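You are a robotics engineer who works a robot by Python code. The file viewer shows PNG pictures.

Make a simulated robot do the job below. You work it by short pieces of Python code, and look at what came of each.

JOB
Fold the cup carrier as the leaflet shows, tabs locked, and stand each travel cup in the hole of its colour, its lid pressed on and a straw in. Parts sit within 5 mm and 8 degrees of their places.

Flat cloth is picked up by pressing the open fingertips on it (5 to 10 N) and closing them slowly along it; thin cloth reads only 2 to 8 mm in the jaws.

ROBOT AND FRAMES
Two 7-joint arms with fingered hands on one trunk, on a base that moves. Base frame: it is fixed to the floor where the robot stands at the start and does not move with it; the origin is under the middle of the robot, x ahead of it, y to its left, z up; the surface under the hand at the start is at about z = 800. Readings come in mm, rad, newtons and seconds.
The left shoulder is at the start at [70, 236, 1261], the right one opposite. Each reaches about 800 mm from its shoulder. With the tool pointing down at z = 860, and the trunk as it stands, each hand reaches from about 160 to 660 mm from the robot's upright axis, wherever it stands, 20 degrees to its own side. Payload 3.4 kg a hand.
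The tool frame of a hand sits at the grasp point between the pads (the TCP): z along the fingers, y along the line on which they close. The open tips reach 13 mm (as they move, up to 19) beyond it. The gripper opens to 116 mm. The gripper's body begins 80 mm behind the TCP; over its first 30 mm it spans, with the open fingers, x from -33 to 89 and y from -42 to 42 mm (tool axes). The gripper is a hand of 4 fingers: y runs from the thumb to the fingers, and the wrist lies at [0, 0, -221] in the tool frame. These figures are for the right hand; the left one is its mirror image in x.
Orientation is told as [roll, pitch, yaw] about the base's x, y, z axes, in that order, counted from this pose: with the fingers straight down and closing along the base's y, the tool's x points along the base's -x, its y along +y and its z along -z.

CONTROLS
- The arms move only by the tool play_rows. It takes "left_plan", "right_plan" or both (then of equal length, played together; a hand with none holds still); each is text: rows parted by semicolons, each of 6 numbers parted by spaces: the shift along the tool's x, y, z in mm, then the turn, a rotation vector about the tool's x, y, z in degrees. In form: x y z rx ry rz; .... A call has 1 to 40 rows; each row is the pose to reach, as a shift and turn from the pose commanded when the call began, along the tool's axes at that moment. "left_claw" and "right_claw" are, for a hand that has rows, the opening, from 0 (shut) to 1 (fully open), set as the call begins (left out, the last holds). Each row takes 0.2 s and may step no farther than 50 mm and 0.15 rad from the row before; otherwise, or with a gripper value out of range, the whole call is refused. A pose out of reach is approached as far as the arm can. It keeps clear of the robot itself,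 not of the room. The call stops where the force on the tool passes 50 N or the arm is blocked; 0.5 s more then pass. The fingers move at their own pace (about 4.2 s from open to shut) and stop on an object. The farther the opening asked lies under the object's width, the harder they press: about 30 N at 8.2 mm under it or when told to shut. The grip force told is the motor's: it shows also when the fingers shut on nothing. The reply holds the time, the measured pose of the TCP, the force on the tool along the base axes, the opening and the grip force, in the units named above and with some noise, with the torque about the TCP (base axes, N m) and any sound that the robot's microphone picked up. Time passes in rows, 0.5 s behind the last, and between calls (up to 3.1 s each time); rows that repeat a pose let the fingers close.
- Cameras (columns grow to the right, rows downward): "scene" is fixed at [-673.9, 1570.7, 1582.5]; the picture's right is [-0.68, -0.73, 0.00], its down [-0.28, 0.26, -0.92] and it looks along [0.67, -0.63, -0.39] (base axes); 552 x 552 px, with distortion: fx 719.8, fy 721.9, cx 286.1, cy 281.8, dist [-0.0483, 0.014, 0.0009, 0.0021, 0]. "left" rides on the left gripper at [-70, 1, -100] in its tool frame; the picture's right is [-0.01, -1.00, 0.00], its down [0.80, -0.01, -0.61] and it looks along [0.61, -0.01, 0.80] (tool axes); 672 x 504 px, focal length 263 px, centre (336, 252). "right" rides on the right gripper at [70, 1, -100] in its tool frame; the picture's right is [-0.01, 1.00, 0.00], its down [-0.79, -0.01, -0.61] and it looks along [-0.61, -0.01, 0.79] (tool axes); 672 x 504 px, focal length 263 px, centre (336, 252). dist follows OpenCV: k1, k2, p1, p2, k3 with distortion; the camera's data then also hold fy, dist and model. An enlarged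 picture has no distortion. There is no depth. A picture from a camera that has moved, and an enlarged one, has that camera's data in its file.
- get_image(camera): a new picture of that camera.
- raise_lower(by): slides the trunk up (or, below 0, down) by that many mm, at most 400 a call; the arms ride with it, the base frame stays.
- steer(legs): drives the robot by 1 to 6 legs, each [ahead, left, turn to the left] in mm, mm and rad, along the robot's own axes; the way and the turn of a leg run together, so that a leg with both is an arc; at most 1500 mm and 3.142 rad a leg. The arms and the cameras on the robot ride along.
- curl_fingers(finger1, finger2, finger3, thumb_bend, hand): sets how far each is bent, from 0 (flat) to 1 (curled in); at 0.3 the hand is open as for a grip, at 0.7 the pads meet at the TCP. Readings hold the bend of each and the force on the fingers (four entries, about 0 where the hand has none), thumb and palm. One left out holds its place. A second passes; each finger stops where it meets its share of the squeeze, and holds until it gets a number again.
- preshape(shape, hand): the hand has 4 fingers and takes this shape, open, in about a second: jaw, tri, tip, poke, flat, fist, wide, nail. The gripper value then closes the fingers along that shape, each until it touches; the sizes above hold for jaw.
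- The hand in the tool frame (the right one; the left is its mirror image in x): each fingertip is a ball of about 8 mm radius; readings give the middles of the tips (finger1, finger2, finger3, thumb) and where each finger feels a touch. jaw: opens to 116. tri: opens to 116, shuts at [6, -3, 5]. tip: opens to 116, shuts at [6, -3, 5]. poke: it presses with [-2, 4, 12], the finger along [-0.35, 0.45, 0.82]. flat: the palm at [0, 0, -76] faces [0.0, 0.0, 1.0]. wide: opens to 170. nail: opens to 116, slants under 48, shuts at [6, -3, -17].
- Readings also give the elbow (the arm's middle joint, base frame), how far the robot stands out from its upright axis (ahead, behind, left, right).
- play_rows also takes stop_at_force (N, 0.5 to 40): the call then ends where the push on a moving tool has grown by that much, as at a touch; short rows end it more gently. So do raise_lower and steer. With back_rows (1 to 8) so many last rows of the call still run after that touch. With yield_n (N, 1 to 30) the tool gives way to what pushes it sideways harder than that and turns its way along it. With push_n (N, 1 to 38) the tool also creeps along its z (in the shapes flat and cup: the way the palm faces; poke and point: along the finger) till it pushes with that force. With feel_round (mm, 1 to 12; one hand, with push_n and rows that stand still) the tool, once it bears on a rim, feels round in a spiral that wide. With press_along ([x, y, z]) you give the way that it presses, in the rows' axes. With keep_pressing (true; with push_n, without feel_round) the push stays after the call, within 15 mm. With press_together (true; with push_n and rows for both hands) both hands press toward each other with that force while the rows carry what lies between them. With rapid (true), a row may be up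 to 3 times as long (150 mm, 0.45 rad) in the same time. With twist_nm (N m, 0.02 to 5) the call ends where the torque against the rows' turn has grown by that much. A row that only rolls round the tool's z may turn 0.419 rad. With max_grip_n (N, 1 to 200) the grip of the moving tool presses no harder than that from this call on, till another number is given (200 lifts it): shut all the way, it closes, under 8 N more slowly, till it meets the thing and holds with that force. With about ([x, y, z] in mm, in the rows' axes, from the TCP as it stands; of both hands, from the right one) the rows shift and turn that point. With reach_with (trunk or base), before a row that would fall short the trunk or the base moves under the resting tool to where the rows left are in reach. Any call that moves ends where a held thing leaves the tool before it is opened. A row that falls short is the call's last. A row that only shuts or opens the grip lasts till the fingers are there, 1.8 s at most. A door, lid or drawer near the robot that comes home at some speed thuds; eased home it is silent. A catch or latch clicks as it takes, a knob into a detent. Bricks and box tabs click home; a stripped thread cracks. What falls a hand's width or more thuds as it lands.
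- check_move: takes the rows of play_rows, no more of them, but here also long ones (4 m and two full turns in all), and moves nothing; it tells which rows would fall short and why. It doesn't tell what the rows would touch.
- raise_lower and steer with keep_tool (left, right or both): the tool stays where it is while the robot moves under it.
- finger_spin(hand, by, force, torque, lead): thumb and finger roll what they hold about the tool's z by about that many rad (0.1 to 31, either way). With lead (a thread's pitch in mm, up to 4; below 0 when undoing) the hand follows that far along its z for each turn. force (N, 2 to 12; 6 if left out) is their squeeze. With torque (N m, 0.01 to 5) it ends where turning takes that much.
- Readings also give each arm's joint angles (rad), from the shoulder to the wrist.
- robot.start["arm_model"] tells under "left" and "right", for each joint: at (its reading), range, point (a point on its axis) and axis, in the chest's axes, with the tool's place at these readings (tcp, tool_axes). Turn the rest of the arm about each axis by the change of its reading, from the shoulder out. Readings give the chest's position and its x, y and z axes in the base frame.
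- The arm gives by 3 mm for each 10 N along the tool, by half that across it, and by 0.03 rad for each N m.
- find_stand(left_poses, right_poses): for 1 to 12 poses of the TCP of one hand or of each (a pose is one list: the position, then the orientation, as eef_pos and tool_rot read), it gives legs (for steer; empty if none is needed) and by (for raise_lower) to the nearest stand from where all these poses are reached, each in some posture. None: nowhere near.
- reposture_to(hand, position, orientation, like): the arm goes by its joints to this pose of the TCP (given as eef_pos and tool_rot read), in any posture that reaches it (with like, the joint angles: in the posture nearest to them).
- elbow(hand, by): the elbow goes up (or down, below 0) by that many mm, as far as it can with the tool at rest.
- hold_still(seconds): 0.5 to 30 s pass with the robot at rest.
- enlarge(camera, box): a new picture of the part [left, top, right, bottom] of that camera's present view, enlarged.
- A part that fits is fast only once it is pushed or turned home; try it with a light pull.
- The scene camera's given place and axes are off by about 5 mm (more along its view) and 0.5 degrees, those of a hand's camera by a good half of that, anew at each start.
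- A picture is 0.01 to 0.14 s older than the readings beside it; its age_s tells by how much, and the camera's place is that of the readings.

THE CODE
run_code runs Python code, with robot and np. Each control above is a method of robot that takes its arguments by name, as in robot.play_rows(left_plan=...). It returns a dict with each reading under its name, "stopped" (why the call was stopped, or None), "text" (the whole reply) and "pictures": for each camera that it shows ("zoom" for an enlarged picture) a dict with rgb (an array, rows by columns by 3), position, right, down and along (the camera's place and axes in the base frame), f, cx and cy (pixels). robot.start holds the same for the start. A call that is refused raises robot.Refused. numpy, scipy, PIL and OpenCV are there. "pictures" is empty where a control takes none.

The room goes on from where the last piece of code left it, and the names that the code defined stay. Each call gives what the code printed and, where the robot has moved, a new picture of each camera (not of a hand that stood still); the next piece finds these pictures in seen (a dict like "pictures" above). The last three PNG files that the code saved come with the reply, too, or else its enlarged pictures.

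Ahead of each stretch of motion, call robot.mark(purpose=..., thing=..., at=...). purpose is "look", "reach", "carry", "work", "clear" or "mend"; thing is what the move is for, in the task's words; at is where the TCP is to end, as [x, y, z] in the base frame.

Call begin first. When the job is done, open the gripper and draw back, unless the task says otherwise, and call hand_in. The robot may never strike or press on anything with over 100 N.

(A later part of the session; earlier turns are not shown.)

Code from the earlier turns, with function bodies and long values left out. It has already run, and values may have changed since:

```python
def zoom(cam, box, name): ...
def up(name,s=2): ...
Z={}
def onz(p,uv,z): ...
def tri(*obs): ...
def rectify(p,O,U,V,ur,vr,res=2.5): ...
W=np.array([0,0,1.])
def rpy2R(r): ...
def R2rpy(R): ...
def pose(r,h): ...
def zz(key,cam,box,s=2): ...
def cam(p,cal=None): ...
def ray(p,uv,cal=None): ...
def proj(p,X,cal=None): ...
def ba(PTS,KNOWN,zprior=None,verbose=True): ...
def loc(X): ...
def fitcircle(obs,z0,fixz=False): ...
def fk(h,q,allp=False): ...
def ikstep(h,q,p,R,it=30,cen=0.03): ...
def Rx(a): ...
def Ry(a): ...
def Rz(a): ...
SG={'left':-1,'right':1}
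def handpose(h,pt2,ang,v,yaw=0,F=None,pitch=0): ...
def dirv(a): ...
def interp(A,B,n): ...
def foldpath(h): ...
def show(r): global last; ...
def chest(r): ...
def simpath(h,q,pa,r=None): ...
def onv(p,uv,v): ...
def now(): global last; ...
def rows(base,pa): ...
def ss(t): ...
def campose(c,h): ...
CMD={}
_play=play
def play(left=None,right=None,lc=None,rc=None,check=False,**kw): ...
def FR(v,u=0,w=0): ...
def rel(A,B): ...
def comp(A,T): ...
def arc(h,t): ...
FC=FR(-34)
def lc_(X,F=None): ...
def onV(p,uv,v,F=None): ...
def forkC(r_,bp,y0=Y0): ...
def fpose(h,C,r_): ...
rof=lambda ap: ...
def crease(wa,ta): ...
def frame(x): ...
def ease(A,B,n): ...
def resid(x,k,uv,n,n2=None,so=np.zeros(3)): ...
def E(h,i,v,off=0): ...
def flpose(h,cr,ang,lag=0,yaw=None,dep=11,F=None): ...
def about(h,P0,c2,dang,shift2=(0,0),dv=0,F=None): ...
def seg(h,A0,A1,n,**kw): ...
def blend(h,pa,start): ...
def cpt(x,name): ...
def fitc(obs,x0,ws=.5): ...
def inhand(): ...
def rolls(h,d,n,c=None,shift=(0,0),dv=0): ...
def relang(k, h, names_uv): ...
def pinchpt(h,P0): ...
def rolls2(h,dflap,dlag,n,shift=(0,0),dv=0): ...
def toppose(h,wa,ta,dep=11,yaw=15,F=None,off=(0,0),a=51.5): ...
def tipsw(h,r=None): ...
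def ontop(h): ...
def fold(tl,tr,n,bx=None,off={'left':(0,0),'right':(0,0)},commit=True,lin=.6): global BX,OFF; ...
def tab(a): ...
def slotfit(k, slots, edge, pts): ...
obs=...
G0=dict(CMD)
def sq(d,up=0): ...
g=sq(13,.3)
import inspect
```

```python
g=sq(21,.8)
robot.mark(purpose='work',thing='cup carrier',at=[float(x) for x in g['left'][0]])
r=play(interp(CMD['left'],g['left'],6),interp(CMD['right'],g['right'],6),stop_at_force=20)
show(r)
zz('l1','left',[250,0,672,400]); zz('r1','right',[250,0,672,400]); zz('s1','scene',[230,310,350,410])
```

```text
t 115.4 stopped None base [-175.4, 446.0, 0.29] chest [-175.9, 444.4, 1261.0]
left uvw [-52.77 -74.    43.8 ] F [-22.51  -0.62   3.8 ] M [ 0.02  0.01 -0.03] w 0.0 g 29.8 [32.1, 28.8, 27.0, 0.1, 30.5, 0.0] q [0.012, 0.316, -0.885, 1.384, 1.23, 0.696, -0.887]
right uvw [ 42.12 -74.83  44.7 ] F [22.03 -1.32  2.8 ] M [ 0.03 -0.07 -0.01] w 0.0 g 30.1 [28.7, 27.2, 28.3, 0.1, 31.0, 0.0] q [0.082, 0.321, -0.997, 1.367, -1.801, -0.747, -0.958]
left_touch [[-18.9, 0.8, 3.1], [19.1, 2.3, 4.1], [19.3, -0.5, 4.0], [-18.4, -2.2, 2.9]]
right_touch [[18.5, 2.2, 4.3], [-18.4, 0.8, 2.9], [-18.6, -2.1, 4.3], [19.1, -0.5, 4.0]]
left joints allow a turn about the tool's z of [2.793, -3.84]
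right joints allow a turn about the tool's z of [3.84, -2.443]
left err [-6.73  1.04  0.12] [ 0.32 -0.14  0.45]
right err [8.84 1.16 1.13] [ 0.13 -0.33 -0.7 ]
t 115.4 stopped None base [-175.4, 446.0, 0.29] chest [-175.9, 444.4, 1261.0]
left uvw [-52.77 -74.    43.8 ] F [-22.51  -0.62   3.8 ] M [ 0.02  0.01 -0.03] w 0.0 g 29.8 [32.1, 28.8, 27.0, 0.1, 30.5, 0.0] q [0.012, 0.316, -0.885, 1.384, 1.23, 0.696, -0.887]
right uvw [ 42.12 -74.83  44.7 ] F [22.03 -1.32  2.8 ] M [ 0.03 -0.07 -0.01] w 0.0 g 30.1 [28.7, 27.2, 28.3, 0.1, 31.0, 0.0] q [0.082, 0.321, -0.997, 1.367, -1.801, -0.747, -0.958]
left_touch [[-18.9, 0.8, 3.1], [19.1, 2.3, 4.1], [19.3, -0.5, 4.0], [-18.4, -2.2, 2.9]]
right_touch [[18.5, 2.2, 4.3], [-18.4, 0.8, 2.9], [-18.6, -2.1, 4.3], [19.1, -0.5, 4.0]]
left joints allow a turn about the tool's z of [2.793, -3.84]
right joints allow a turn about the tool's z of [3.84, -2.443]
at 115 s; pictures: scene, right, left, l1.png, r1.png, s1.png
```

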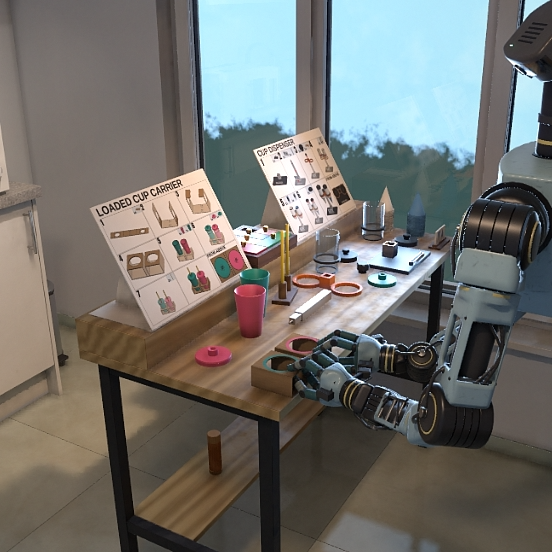

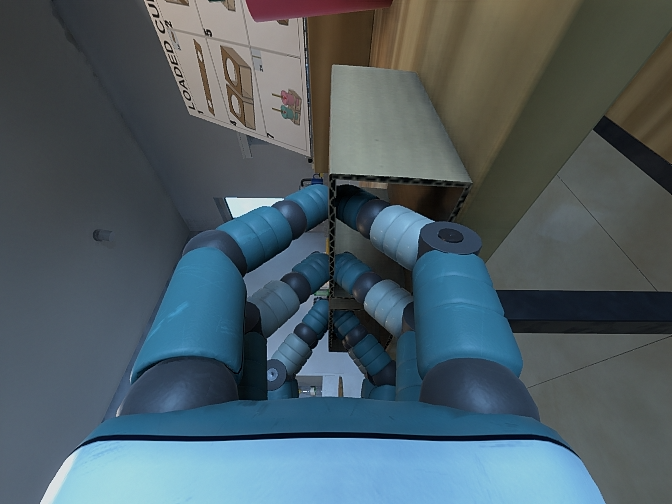

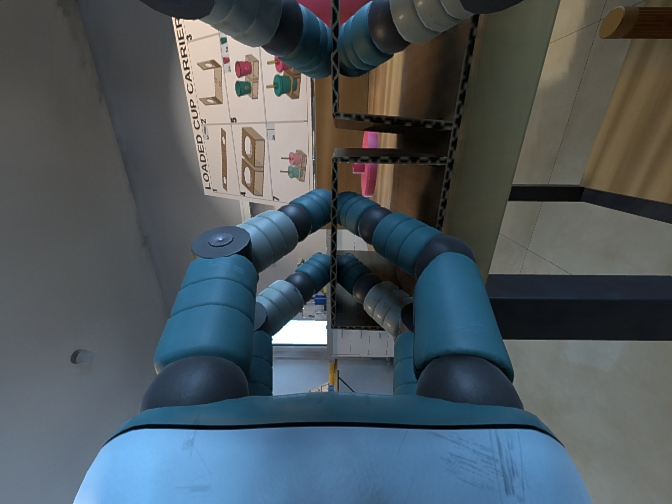

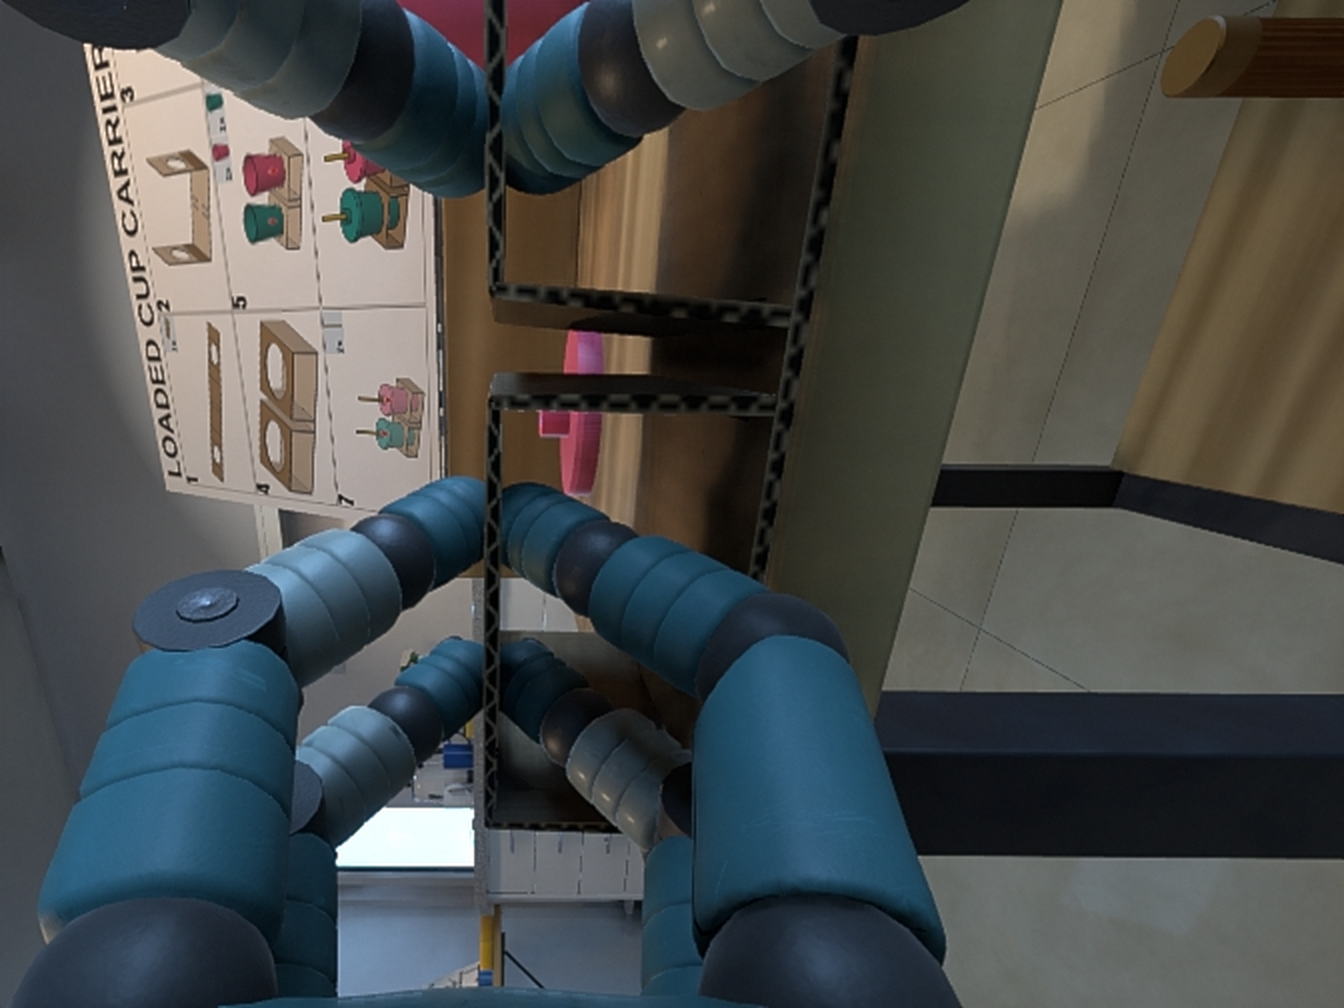

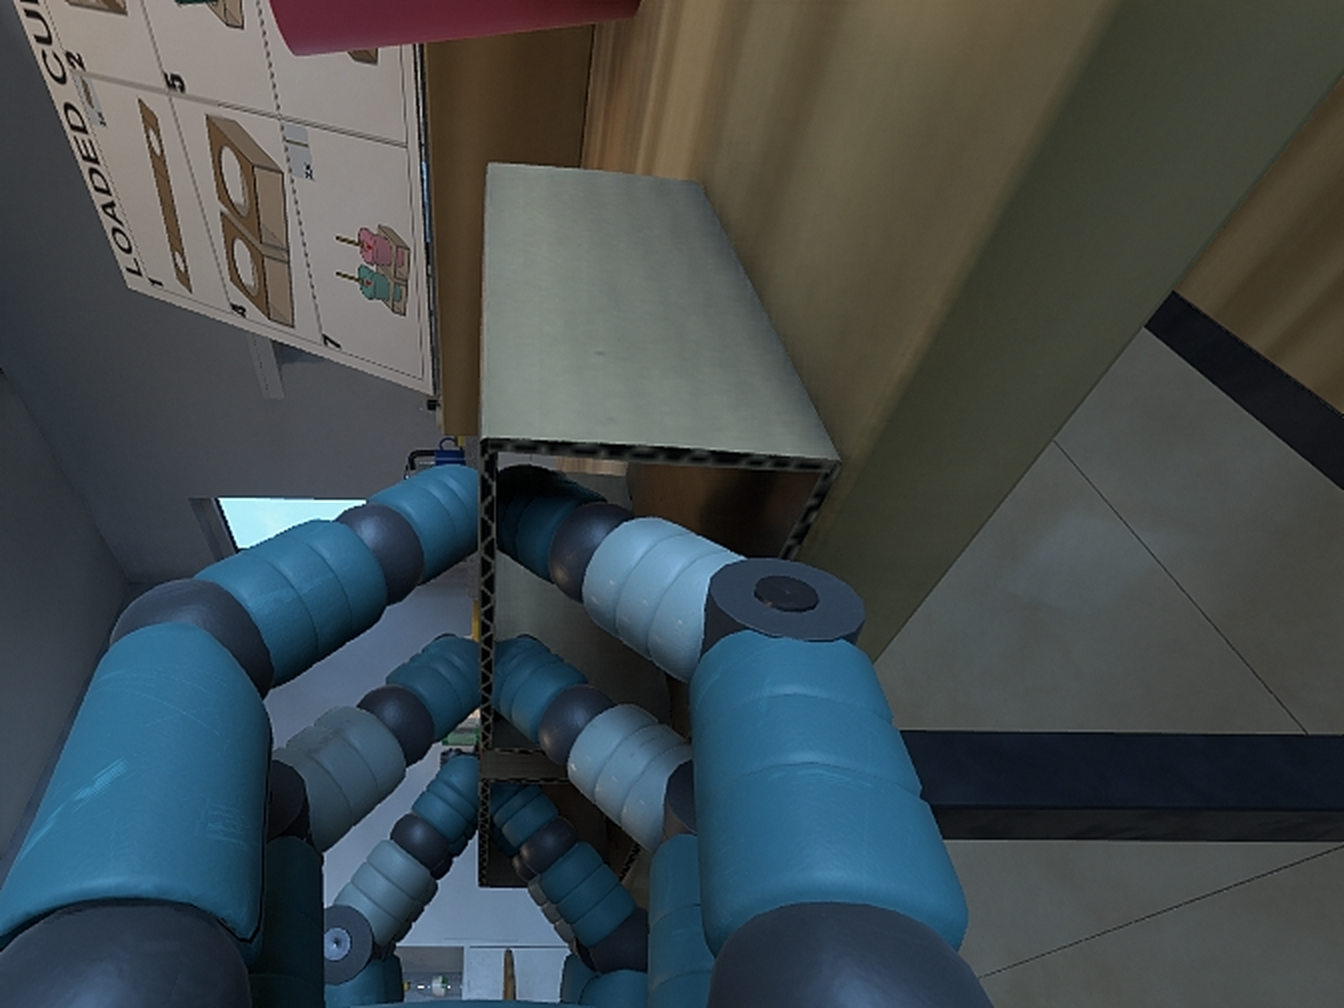

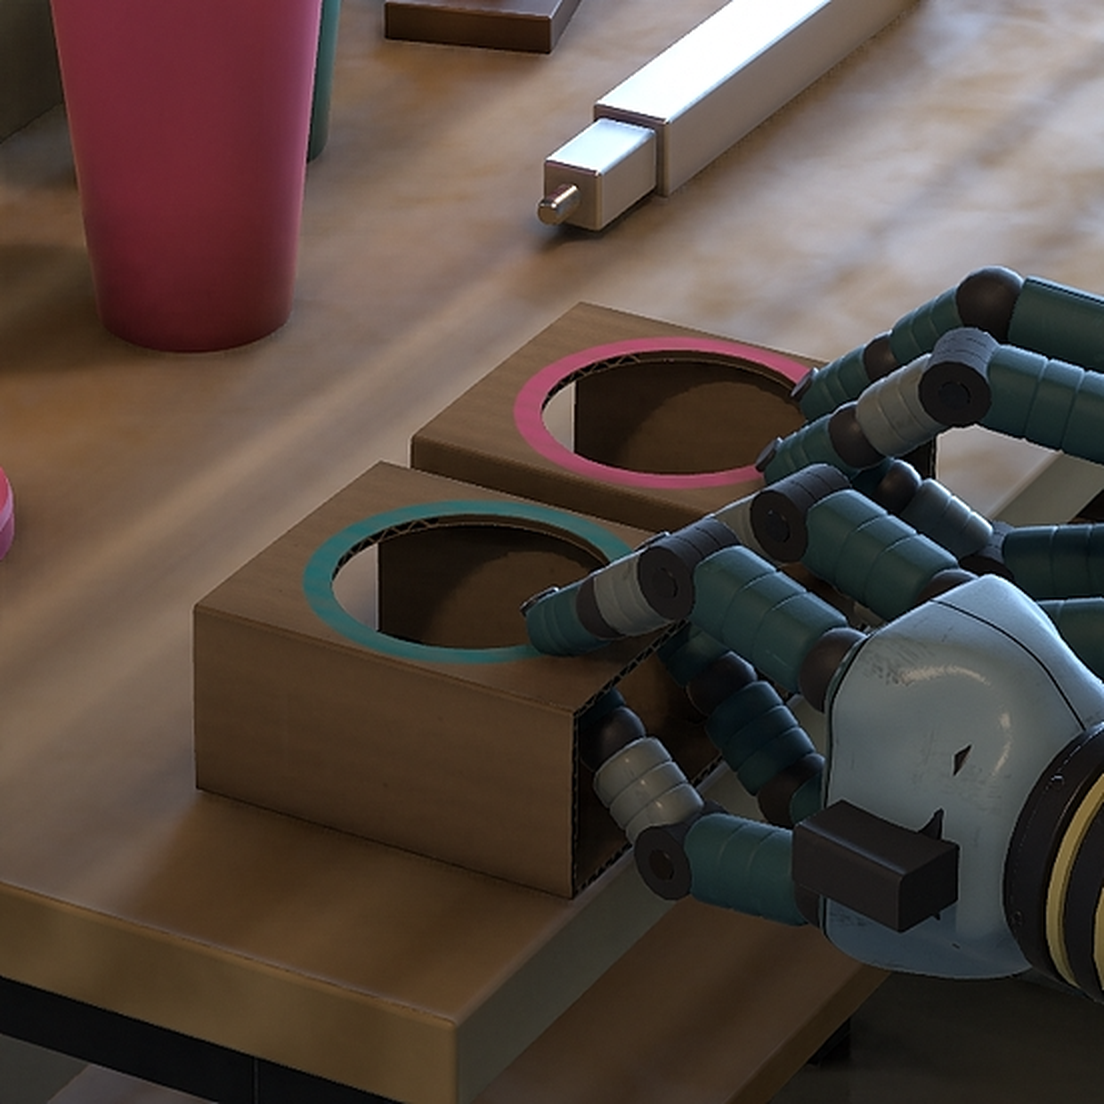

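```python
print(FC)
def onv(k,uv,v0):
    o,d=ray(k,uv)
    a=lc_(o); b=lc_(o+d)-a
    t=(v0-a[1])/b[1]
    return a+b*t
for v0 in (-48,-47):
    pts={'Lflap':('l1',(497,402),(778,405)),'Rflap':('l1',(498,291),(792,316)),'Rwall':('r1',(489,445),(830,465)),'Lwall':('l1',(492,824),(612,828))}
    for n,(k,a,b) in pts.items():
        A=onv(k,a,v0);B=onv(k,b,v0)
        print(v0,n,A,B,np.degrees(np.arctan2(A[0]-B[0],A[2]-B[2])))
```

```text
(array([335.57, 599.  , 801.2 ]), array([ 0.29, -0.96,  0.  ]), array([ 0.96,  0.29, -0.  ]))
-48 Lflap [-13.47 -48.    43.69] [-13.56 -48.    -1.  ] 0.11465202191775352
-48 Rflap [  2.25 -48.    43.67] [ -0.79 -48.    -0.9 ] 3.9046584279886347
-48 Rwall [ 81.42 -48.    43.28] [ 79.39 -48.    -3.71] 2.476280077463381
-48 Lwall [-96.44 -48.    44.09] [-97.18 -48.    19.09] 1.690843381742546
-47 Lflap [-13.53 -47.    43.7 ] [-13.62 -47.    -1.39] 0.11465202191775431
-47 Rflap [  2.33 -47.    43.67] [ -0.74 -47.    -1.3 ] 3.9046584279886347
-47 Rwall [ 80.71 -47.    43.28] [ 78.65 -47.    -4.33] 2.476280077463387
-47 Lwall [-97.25 -47.    44.1 ] [-97.99 -47.    18.87] 1.690843381742539
at 115 s; pictures: none, as the robot has not moved
```

```python
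g1=sq(22.3,.8); g2=sq(14.5,.8)
robot.mark(purpose='work',thing='cup carrier',at=[float(x) for x in g2['left'][0]])
P={h:interp(CMD[h],g1[h],1)+[g1[h]]*2+ease(g1[h],g2[h],4) for h in SG}
r=play(P['left'],P['right'])
zz('l1','left',[250,0,672,400]); zz('r1','right',[250,0,672,400]); zz('s1','scene',[230,310,350,410])
```

```text
t 117.3 stopped None base [-175.4, 446.0, 0.29] chest [-175.0, 444.7, 1260.9]
left uvw [-53.8  -75.37  43.5 ] F [-2.37 -0.24  1.8 ] M [0.04 0.01 0.04] w 0.0 g 29.8 [30.5, 28.7, 27.2, 0.1, 29.5, 0.0] q [0.01, 0.319, -0.885, 1.391, 1.229, 0.689, -0.883]
right uvw [ 40.01 -75.25  42.6 ] F [ 0.82 -0.04  1.2 ] M [ 0.02 -0.04 -0.05] w 0.0 g 30.0 [28.6, 27.2, 26.8, 0.0, 30.8, 0.0] q [0.082, 0.326, -0.998, 1.374, -1.801, -0.74, -0.955]
left_touch [[-18.8, 0.7, 4.4], [18.9, 1.5, 3.6], [19.0, -1.0, 4.2], [-17.2, -1.3, 2.9]]
right_touch [[19.1, 2.0, 4.5], [-17.8, 0.9, 2.3], [-19.6, -2.0, 4.0], [18.6, -1.0, 4.3]]
left joints allow a turn about the tool's z of [2.967, -3.84]
right joints allow a turn about the tool's z of [3.84, -2.618]
left err [-1.26 -0.25 -0.18] [ 0.1  -0.09  0.05]
right err [ 0.24  0.68 -0.97] [-0.01 -0.25 -0.25]
at 117 s; pictures: scene, l1.png, r1.png, s1.png
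```

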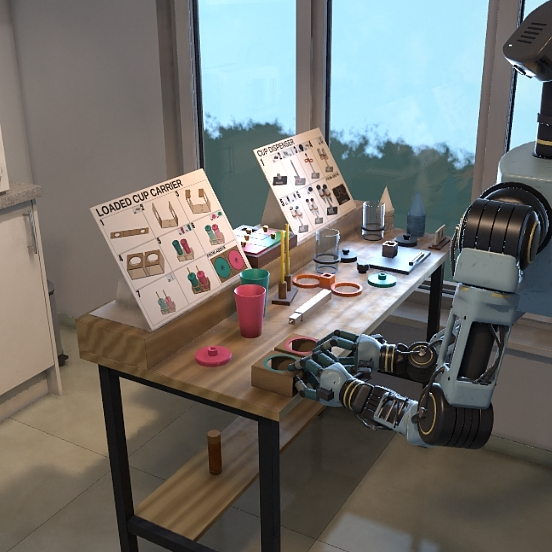

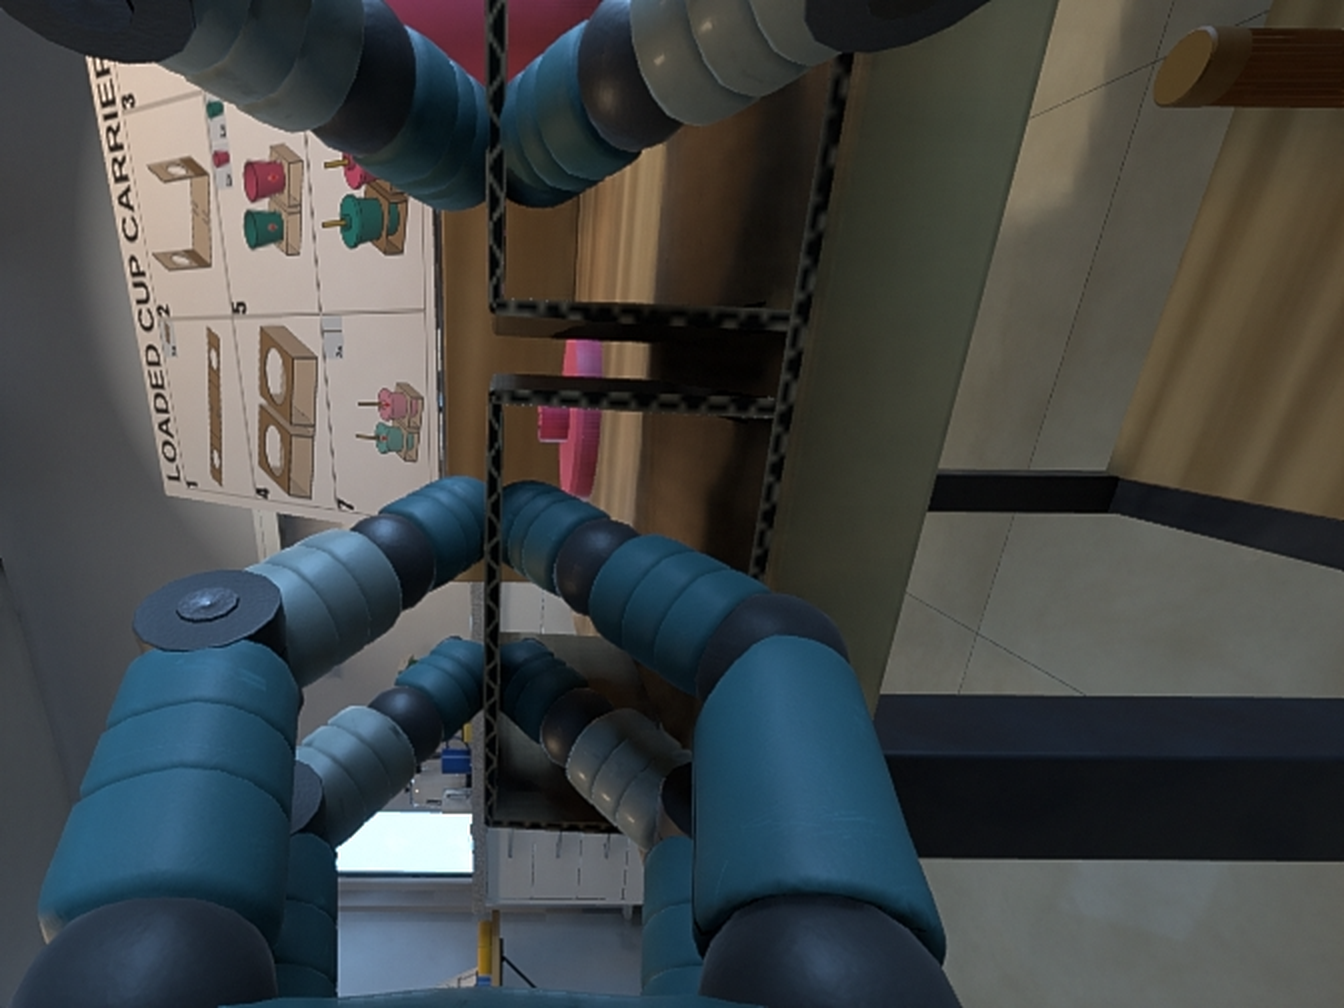

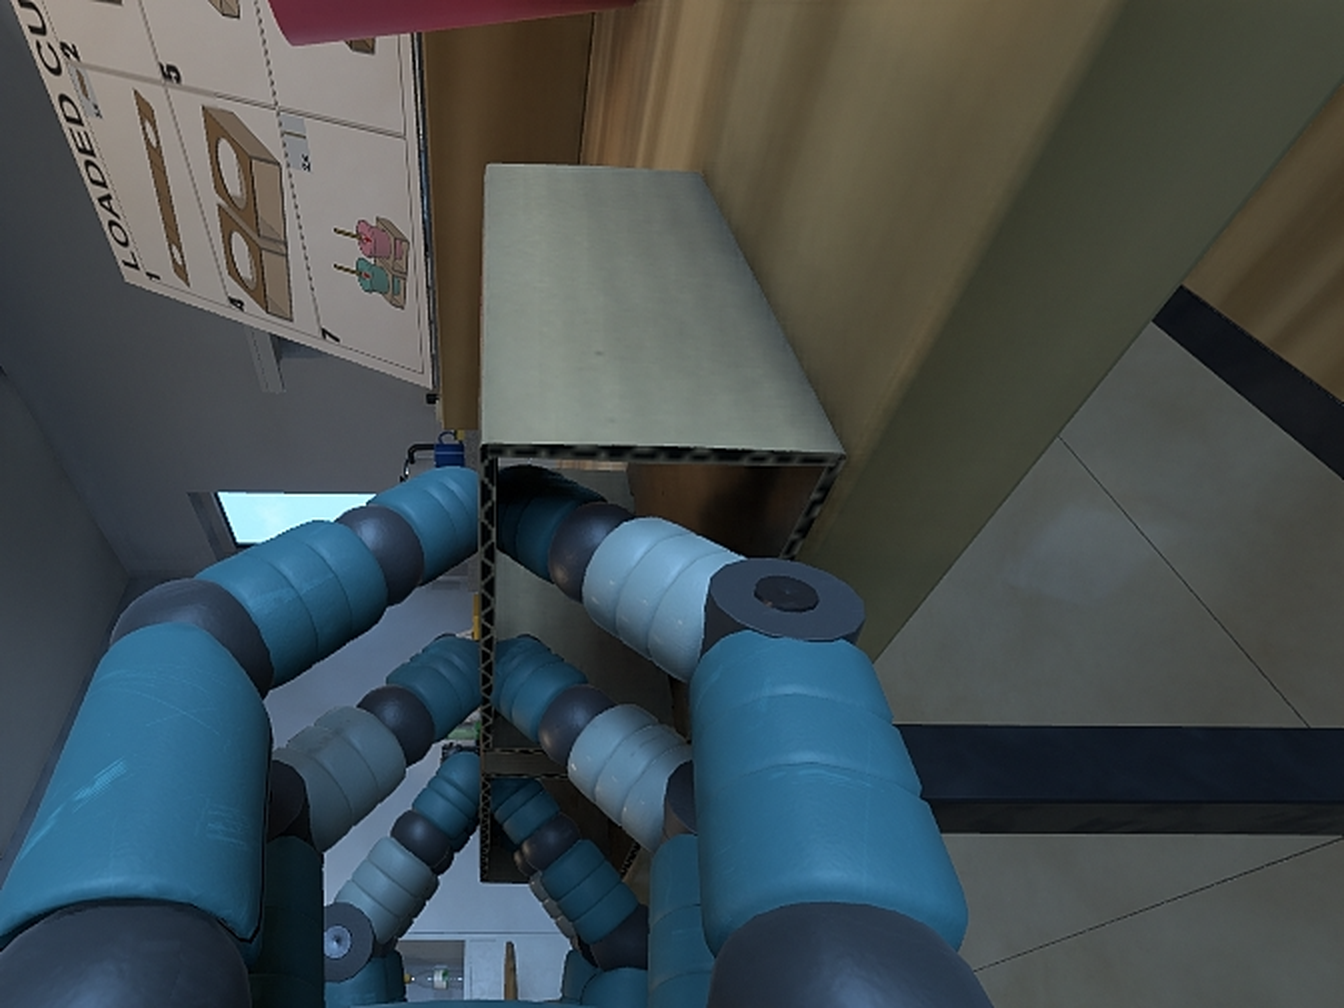

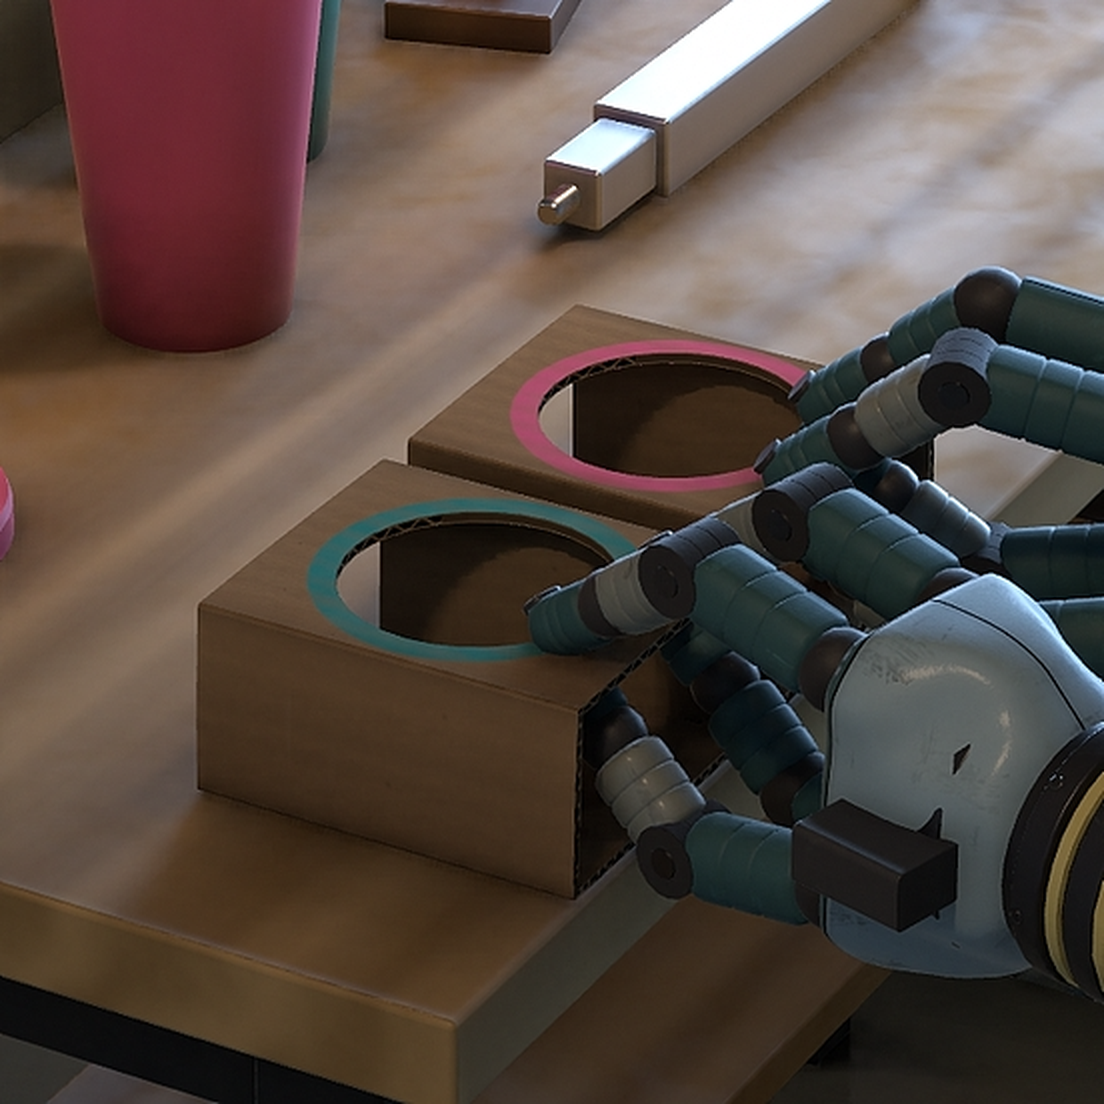

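```python
pts={'Lflap':('l1',(497,397),(778,408)),'Rflap':('l1',(498,307),(792,321)),'Rwall':('r1',(489,452),(836,459)),'Lwall':('l1',(492,823),(612,828))}
for n,(k,a,b) in pts.items():
    A=onv(k,a,-49);B=onv(k,b,-49)
    print(n,A,B,np.degrees(np.arctan2(A[0]-B[0],A[2]-B[2])))
p,R=CMD['right']
o,d=ray('r1',(787,593)); ot=R.T@(o-p); dt=R.T@d
for x in (27,29,31):
    q=ot+dt*(x-ot[0])/dt[0]; print(x,q)
for uv in ((708,600),(863,615),(787,560),(787,640)):
    o,d=ray('r1',uv); ot=R.T@(o-p); dt=R.T@d; print(uv, ot+dt*(29-ot[0])/dt[0])
for h in SG:
    p,R=CMD[h]; sgn=1 if R[2,1]<0 else -1
    print(h,'tcp',lc_(p),[lc_(p+R@np.array([x,sgn*32,-44])) for x in (-19,19)])
print(last['left_fingertips'] if 'left_fingertips' in last else [k for k in last])
```

```text
Lflap [-13.06 -49.    44.74] [-14.39 -49.     0.27] 1.7108484078512407
Rflap [ -0.34 -49.    44.68] [ -1.93 -49.     0.28] 2.0562424176669896
Rwall [ 79.65 -49.    44.15] [ 79.54 -49.    -2.9 ] 0.1289470833059366
Lwall [-95.49 -49.    45.2 ] [-96.56 -49.    20.48] 2.4710743394273593
27 [ 27.    37.63 -35.92]
29 [ 29.    36.03 -38.96]
31 [ 31.    34.43 -42.  ]
(708, 600) [ 29.    26.56 -40.44]
(863, 615) [ 29.    42.86 -43.29]
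(787, 560) [ 29.    38.63 -31.54]
(787, 640) [ 29.    32.92 -47.85]
left tcp [-52.63 -40.58  45.18] [array([-45.86, -87.93,  13.04]), array([-82.55, -78.06,  13.23])]
right tcp [ 39.66 -42.33  45.07] [array([ 33.26, -89.75,  12.95]), array([ 69.96, -79.91,  13.59])]
[[-19.9, 5.7, 3.7], [18.9, 6.3, 4.4], [18.9, -6.0, 4.3], [-17.9, -5.9, 2.5]]
at 117 s; pictures: none, as the robot has not moved
```

```python
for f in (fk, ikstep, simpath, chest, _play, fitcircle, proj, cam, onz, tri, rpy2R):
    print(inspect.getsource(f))
am=robot.start['arm_model']
for h in SG:
    print(h)
    for k,v in am[h].items(): print('  ',k,v)
for k in robot.start:
    if k not in ('arm_model','pictures','text'): print(k, robot.start[k])
print([k for k in Z])
zz('lf','left',[180,0,330,210])
```

```text
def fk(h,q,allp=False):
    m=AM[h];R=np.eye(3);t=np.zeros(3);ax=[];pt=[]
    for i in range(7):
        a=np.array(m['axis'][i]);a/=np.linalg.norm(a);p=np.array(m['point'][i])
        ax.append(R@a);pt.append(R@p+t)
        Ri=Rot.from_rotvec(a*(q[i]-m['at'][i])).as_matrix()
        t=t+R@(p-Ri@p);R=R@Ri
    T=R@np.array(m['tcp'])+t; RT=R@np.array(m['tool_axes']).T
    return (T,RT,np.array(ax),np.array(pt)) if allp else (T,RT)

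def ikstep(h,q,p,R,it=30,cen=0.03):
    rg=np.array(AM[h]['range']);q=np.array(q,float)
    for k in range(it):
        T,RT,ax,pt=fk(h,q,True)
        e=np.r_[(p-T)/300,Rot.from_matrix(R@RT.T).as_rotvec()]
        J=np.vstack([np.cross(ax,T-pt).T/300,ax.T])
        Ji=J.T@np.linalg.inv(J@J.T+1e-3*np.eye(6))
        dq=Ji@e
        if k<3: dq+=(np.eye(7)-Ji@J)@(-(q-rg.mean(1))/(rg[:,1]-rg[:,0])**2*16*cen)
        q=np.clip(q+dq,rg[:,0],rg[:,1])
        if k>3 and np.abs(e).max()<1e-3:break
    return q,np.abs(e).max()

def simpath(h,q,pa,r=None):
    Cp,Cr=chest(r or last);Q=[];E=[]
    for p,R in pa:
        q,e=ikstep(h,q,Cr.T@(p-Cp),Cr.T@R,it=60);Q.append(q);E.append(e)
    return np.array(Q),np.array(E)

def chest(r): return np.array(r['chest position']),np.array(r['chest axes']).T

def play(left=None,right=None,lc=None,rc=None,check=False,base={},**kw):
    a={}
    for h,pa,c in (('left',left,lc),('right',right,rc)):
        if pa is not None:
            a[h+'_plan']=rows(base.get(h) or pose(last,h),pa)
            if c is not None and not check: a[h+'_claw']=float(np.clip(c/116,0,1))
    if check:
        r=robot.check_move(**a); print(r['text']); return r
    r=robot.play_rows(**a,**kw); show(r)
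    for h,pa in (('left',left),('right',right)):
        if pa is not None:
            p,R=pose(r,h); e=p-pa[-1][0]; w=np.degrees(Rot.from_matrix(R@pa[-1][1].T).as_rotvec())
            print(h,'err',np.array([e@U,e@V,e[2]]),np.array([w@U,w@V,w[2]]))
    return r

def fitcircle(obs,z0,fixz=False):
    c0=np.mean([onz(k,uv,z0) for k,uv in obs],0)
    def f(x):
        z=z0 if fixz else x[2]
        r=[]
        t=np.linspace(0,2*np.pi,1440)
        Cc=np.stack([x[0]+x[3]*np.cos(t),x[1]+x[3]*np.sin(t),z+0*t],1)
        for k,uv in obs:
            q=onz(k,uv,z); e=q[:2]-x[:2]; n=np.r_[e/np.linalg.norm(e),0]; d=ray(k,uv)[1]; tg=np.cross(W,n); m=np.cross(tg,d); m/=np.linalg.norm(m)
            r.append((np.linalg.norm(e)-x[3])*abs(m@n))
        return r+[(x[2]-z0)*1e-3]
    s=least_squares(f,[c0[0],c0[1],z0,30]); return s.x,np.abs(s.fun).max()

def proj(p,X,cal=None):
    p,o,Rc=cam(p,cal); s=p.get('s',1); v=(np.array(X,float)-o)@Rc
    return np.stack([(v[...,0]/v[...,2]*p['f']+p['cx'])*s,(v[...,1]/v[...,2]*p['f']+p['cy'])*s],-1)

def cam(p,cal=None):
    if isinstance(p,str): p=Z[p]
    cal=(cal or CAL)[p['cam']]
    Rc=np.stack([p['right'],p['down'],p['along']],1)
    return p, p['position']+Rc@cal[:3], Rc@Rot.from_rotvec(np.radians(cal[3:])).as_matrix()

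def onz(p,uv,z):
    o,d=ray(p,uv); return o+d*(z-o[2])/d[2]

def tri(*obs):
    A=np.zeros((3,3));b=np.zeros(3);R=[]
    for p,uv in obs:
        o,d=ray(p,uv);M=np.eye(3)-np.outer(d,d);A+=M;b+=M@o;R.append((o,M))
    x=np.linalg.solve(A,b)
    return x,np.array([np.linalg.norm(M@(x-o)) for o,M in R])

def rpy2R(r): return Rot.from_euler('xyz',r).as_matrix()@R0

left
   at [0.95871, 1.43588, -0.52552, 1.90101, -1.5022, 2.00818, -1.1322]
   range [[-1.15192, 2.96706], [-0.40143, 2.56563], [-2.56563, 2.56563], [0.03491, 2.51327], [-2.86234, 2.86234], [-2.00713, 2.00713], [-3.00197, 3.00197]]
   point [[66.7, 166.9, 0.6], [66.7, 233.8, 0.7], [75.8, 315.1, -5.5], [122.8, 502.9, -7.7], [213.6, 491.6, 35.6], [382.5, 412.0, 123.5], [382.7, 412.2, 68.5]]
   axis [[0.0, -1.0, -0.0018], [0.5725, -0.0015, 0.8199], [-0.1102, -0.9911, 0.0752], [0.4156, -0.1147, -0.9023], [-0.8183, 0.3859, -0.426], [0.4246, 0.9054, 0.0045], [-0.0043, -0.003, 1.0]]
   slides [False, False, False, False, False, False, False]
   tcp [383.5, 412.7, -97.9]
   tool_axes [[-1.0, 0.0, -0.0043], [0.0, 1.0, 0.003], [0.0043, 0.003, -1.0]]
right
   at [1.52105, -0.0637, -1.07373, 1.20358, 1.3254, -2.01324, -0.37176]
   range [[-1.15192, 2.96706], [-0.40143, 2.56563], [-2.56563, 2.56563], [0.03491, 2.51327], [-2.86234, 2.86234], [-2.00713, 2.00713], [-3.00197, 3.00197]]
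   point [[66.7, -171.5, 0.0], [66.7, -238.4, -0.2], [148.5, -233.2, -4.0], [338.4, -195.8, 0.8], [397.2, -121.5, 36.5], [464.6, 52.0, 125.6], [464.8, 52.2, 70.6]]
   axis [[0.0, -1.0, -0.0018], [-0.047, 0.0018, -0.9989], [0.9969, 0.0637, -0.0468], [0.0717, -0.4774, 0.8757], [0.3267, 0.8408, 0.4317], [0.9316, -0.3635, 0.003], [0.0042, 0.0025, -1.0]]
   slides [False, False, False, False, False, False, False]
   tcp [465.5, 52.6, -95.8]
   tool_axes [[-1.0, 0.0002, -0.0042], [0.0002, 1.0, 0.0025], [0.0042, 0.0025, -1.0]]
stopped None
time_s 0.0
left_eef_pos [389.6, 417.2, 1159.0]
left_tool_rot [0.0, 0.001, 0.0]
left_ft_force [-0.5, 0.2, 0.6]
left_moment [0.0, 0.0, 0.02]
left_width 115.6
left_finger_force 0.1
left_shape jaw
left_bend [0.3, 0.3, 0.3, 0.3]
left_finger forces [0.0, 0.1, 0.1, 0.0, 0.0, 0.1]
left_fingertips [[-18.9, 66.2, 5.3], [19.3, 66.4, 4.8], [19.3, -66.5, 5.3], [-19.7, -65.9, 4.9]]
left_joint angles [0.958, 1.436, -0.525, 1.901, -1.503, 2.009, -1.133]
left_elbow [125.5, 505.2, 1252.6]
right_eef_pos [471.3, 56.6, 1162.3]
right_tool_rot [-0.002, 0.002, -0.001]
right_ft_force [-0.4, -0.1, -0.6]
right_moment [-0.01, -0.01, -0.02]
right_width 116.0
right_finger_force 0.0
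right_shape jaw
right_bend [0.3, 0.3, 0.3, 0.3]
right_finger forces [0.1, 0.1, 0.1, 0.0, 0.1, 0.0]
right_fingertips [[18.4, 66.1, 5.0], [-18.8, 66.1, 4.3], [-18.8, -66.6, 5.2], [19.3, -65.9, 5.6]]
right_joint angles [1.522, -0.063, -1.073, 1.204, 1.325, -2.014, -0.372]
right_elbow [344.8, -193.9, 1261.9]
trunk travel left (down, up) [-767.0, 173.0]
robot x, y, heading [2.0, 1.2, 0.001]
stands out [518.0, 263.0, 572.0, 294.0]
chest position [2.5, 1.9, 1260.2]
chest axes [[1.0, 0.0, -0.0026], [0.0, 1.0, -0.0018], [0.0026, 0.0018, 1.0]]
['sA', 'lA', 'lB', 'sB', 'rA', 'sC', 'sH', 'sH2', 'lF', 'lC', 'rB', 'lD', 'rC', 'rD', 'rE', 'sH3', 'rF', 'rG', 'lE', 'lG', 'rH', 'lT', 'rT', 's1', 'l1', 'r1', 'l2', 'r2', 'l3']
at 117 s; pictures: lf.png
```

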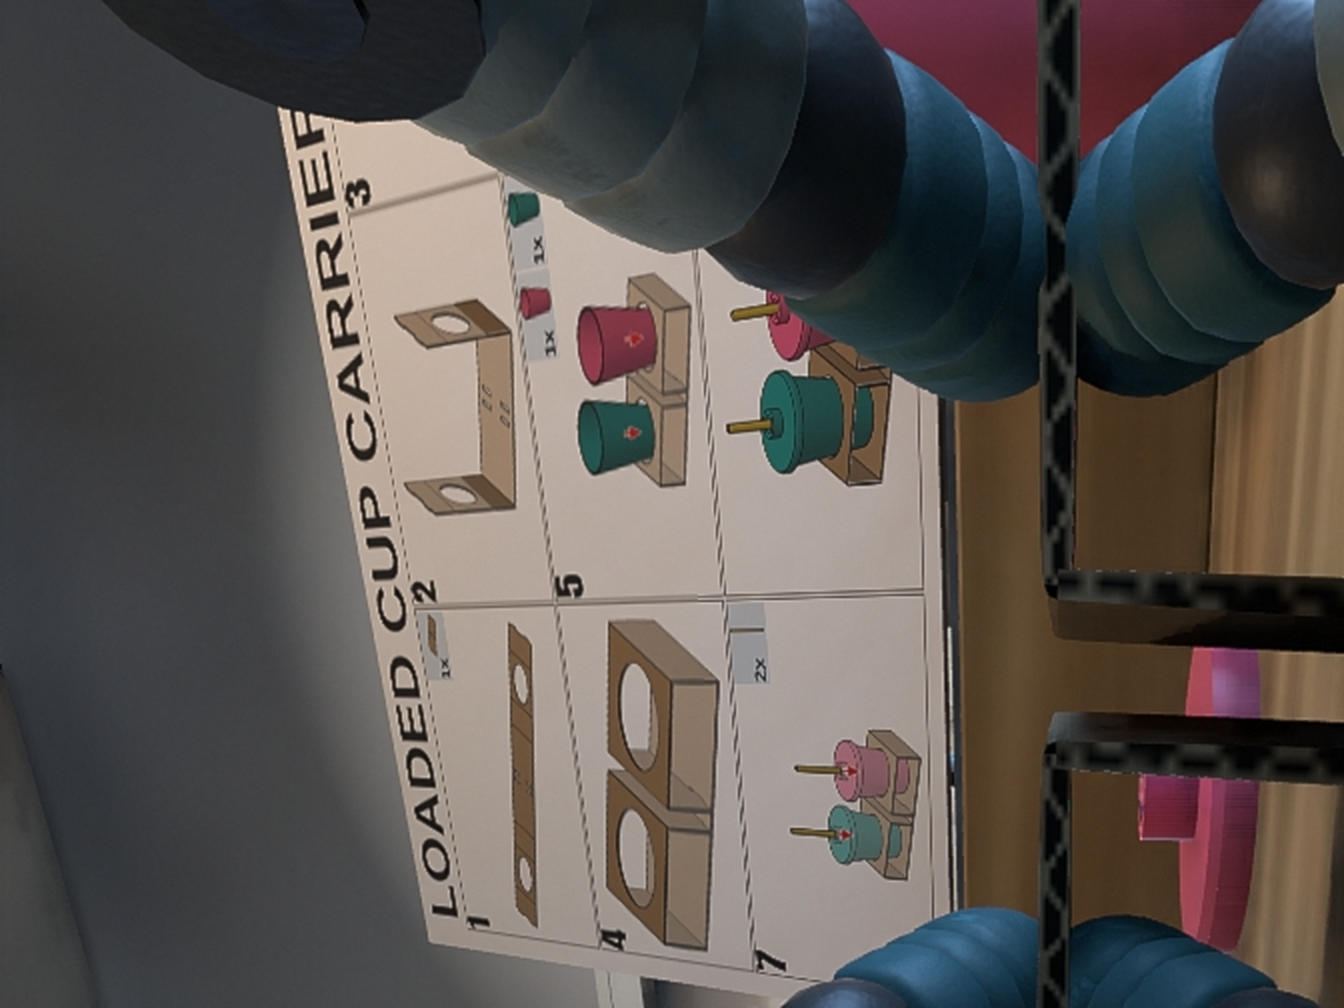

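```python
g={h:(CMD[h][0]+12*FC[2]+SG[h]*0.4*FC[1]+0.3*W,CMD[h][1]) for h in SG}
robot.mark(purpose='carry',thing='cup carrier',at=[float(x) for x in g['left'][0]])
r=play(ease(CMD['left'],g['left'],3),ease(CMD['right'],g['right'],3),stop_at_force=10)
robot.mark(purpose='clear',thing='cup carrier',at=[float(x) for x in g['left'][0]-45*FC[2]])
r=play([CMD['left']],[CMD['right']],lc=15,rc=15)
zz('l1','left',[250,0,672,400]); zz('r1','right',[250,0,672,400]); zz('s1','scene',[230,310,350,410])
```

```text
t 118.4 stopped None base [-175.4, 446.0, 0.29] chest [-175.5, 444.4, 1260.9]
left uvw [-52.89 -63.53  44.9 ] F [-0.52 -0.68  1.5 ] M [0.07 0.01 0.02] w 0.0 g 29.8 [30.5, 28.7, 27.3, 0.1, 29.8, 0.1] q [0.04, 0.307, -0.881, 1.358, 1.227, 0.675, -0.866]
right uvw [ 40.25 -64.26  43.  ] F [ 0.91 -0.79  2.2 ] M [-0.   -0.07  0.  ] w 0.0 g 29.9 [28.6, 27.2, 26.9, 0.1, 31.4, 0.1] q [0.112, 0.312, -0.997, 1.34, -1.801, -0.726, -0.939]
left_touch [[-19.6, 1.1, 3.9], [18.9, 1.4, 4.6], [18.5, -1.1, 3.5], [-18.8, -1.6, 2.8]]
right_touch [[19.0, 0.5, 4.4], [-18.2, 0.7, 2.0], [-18.3, -1.7, 3.6], [17.5, -1.9, 4.4]]
left joints allow a turn about the tool's z of [2.967, -3.84]
right joints allow a turn about the tool's z of [3.84, -2.618]
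left err [ 0.16 -0.42  0.92] [ 0.1  -0.09 -0.01]
right err [ 0.19 -0.34 -0.87] [ 0.1  -0.22 -0.24]
t 119.5 stopped None base [-175.4, 446.0, 0.29] chest [-174.8, 444.6, 1260.2]
left uvw [-52.85 -63.03  44.5 ] F [ 0.32  0.01 -0.7 ] M [-0.03 -0.    0.01] w 15.4 g 0.1 [0.0, 0.0, 0.4, 0.0, 0.1, 0.0] q [0.038, 0.307, -0.88, 1.361, 1.229, 0.672, -0.869]
right uvw [ 39.74 -64.22  43.6 ] F [-0.37  0.53  0.1 ] M [-0.02  0.02 -0.01] w 16.4 g 0.0 [0.1, 0.0, 0.1, 0.0, 0.0, 0.0] q [0.113, 0.311, -0.997, 1.34, -1.799, -0.724, -0.941]
left_mean force [-0.46, 0.28, 0.98]
left_touch [None, None, [20.1, -47.7, -27.9], None]
right_mean force [-0.52, -0.38, 1.04]
left joints allow a turn about the tool's z of [2.967, -3.84]
right joints allow a turn about the tool's z of [3.84, -2.618]
left err [0.21 0.09 0.52] [-0.08 -0.1  -0.13]
right err [-0.31 -0.29 -0.27] [-0.01 -0.25 -0.25]
at 119 s; pictures: scene, right, left, l1.png, r1.png, s1.png
```

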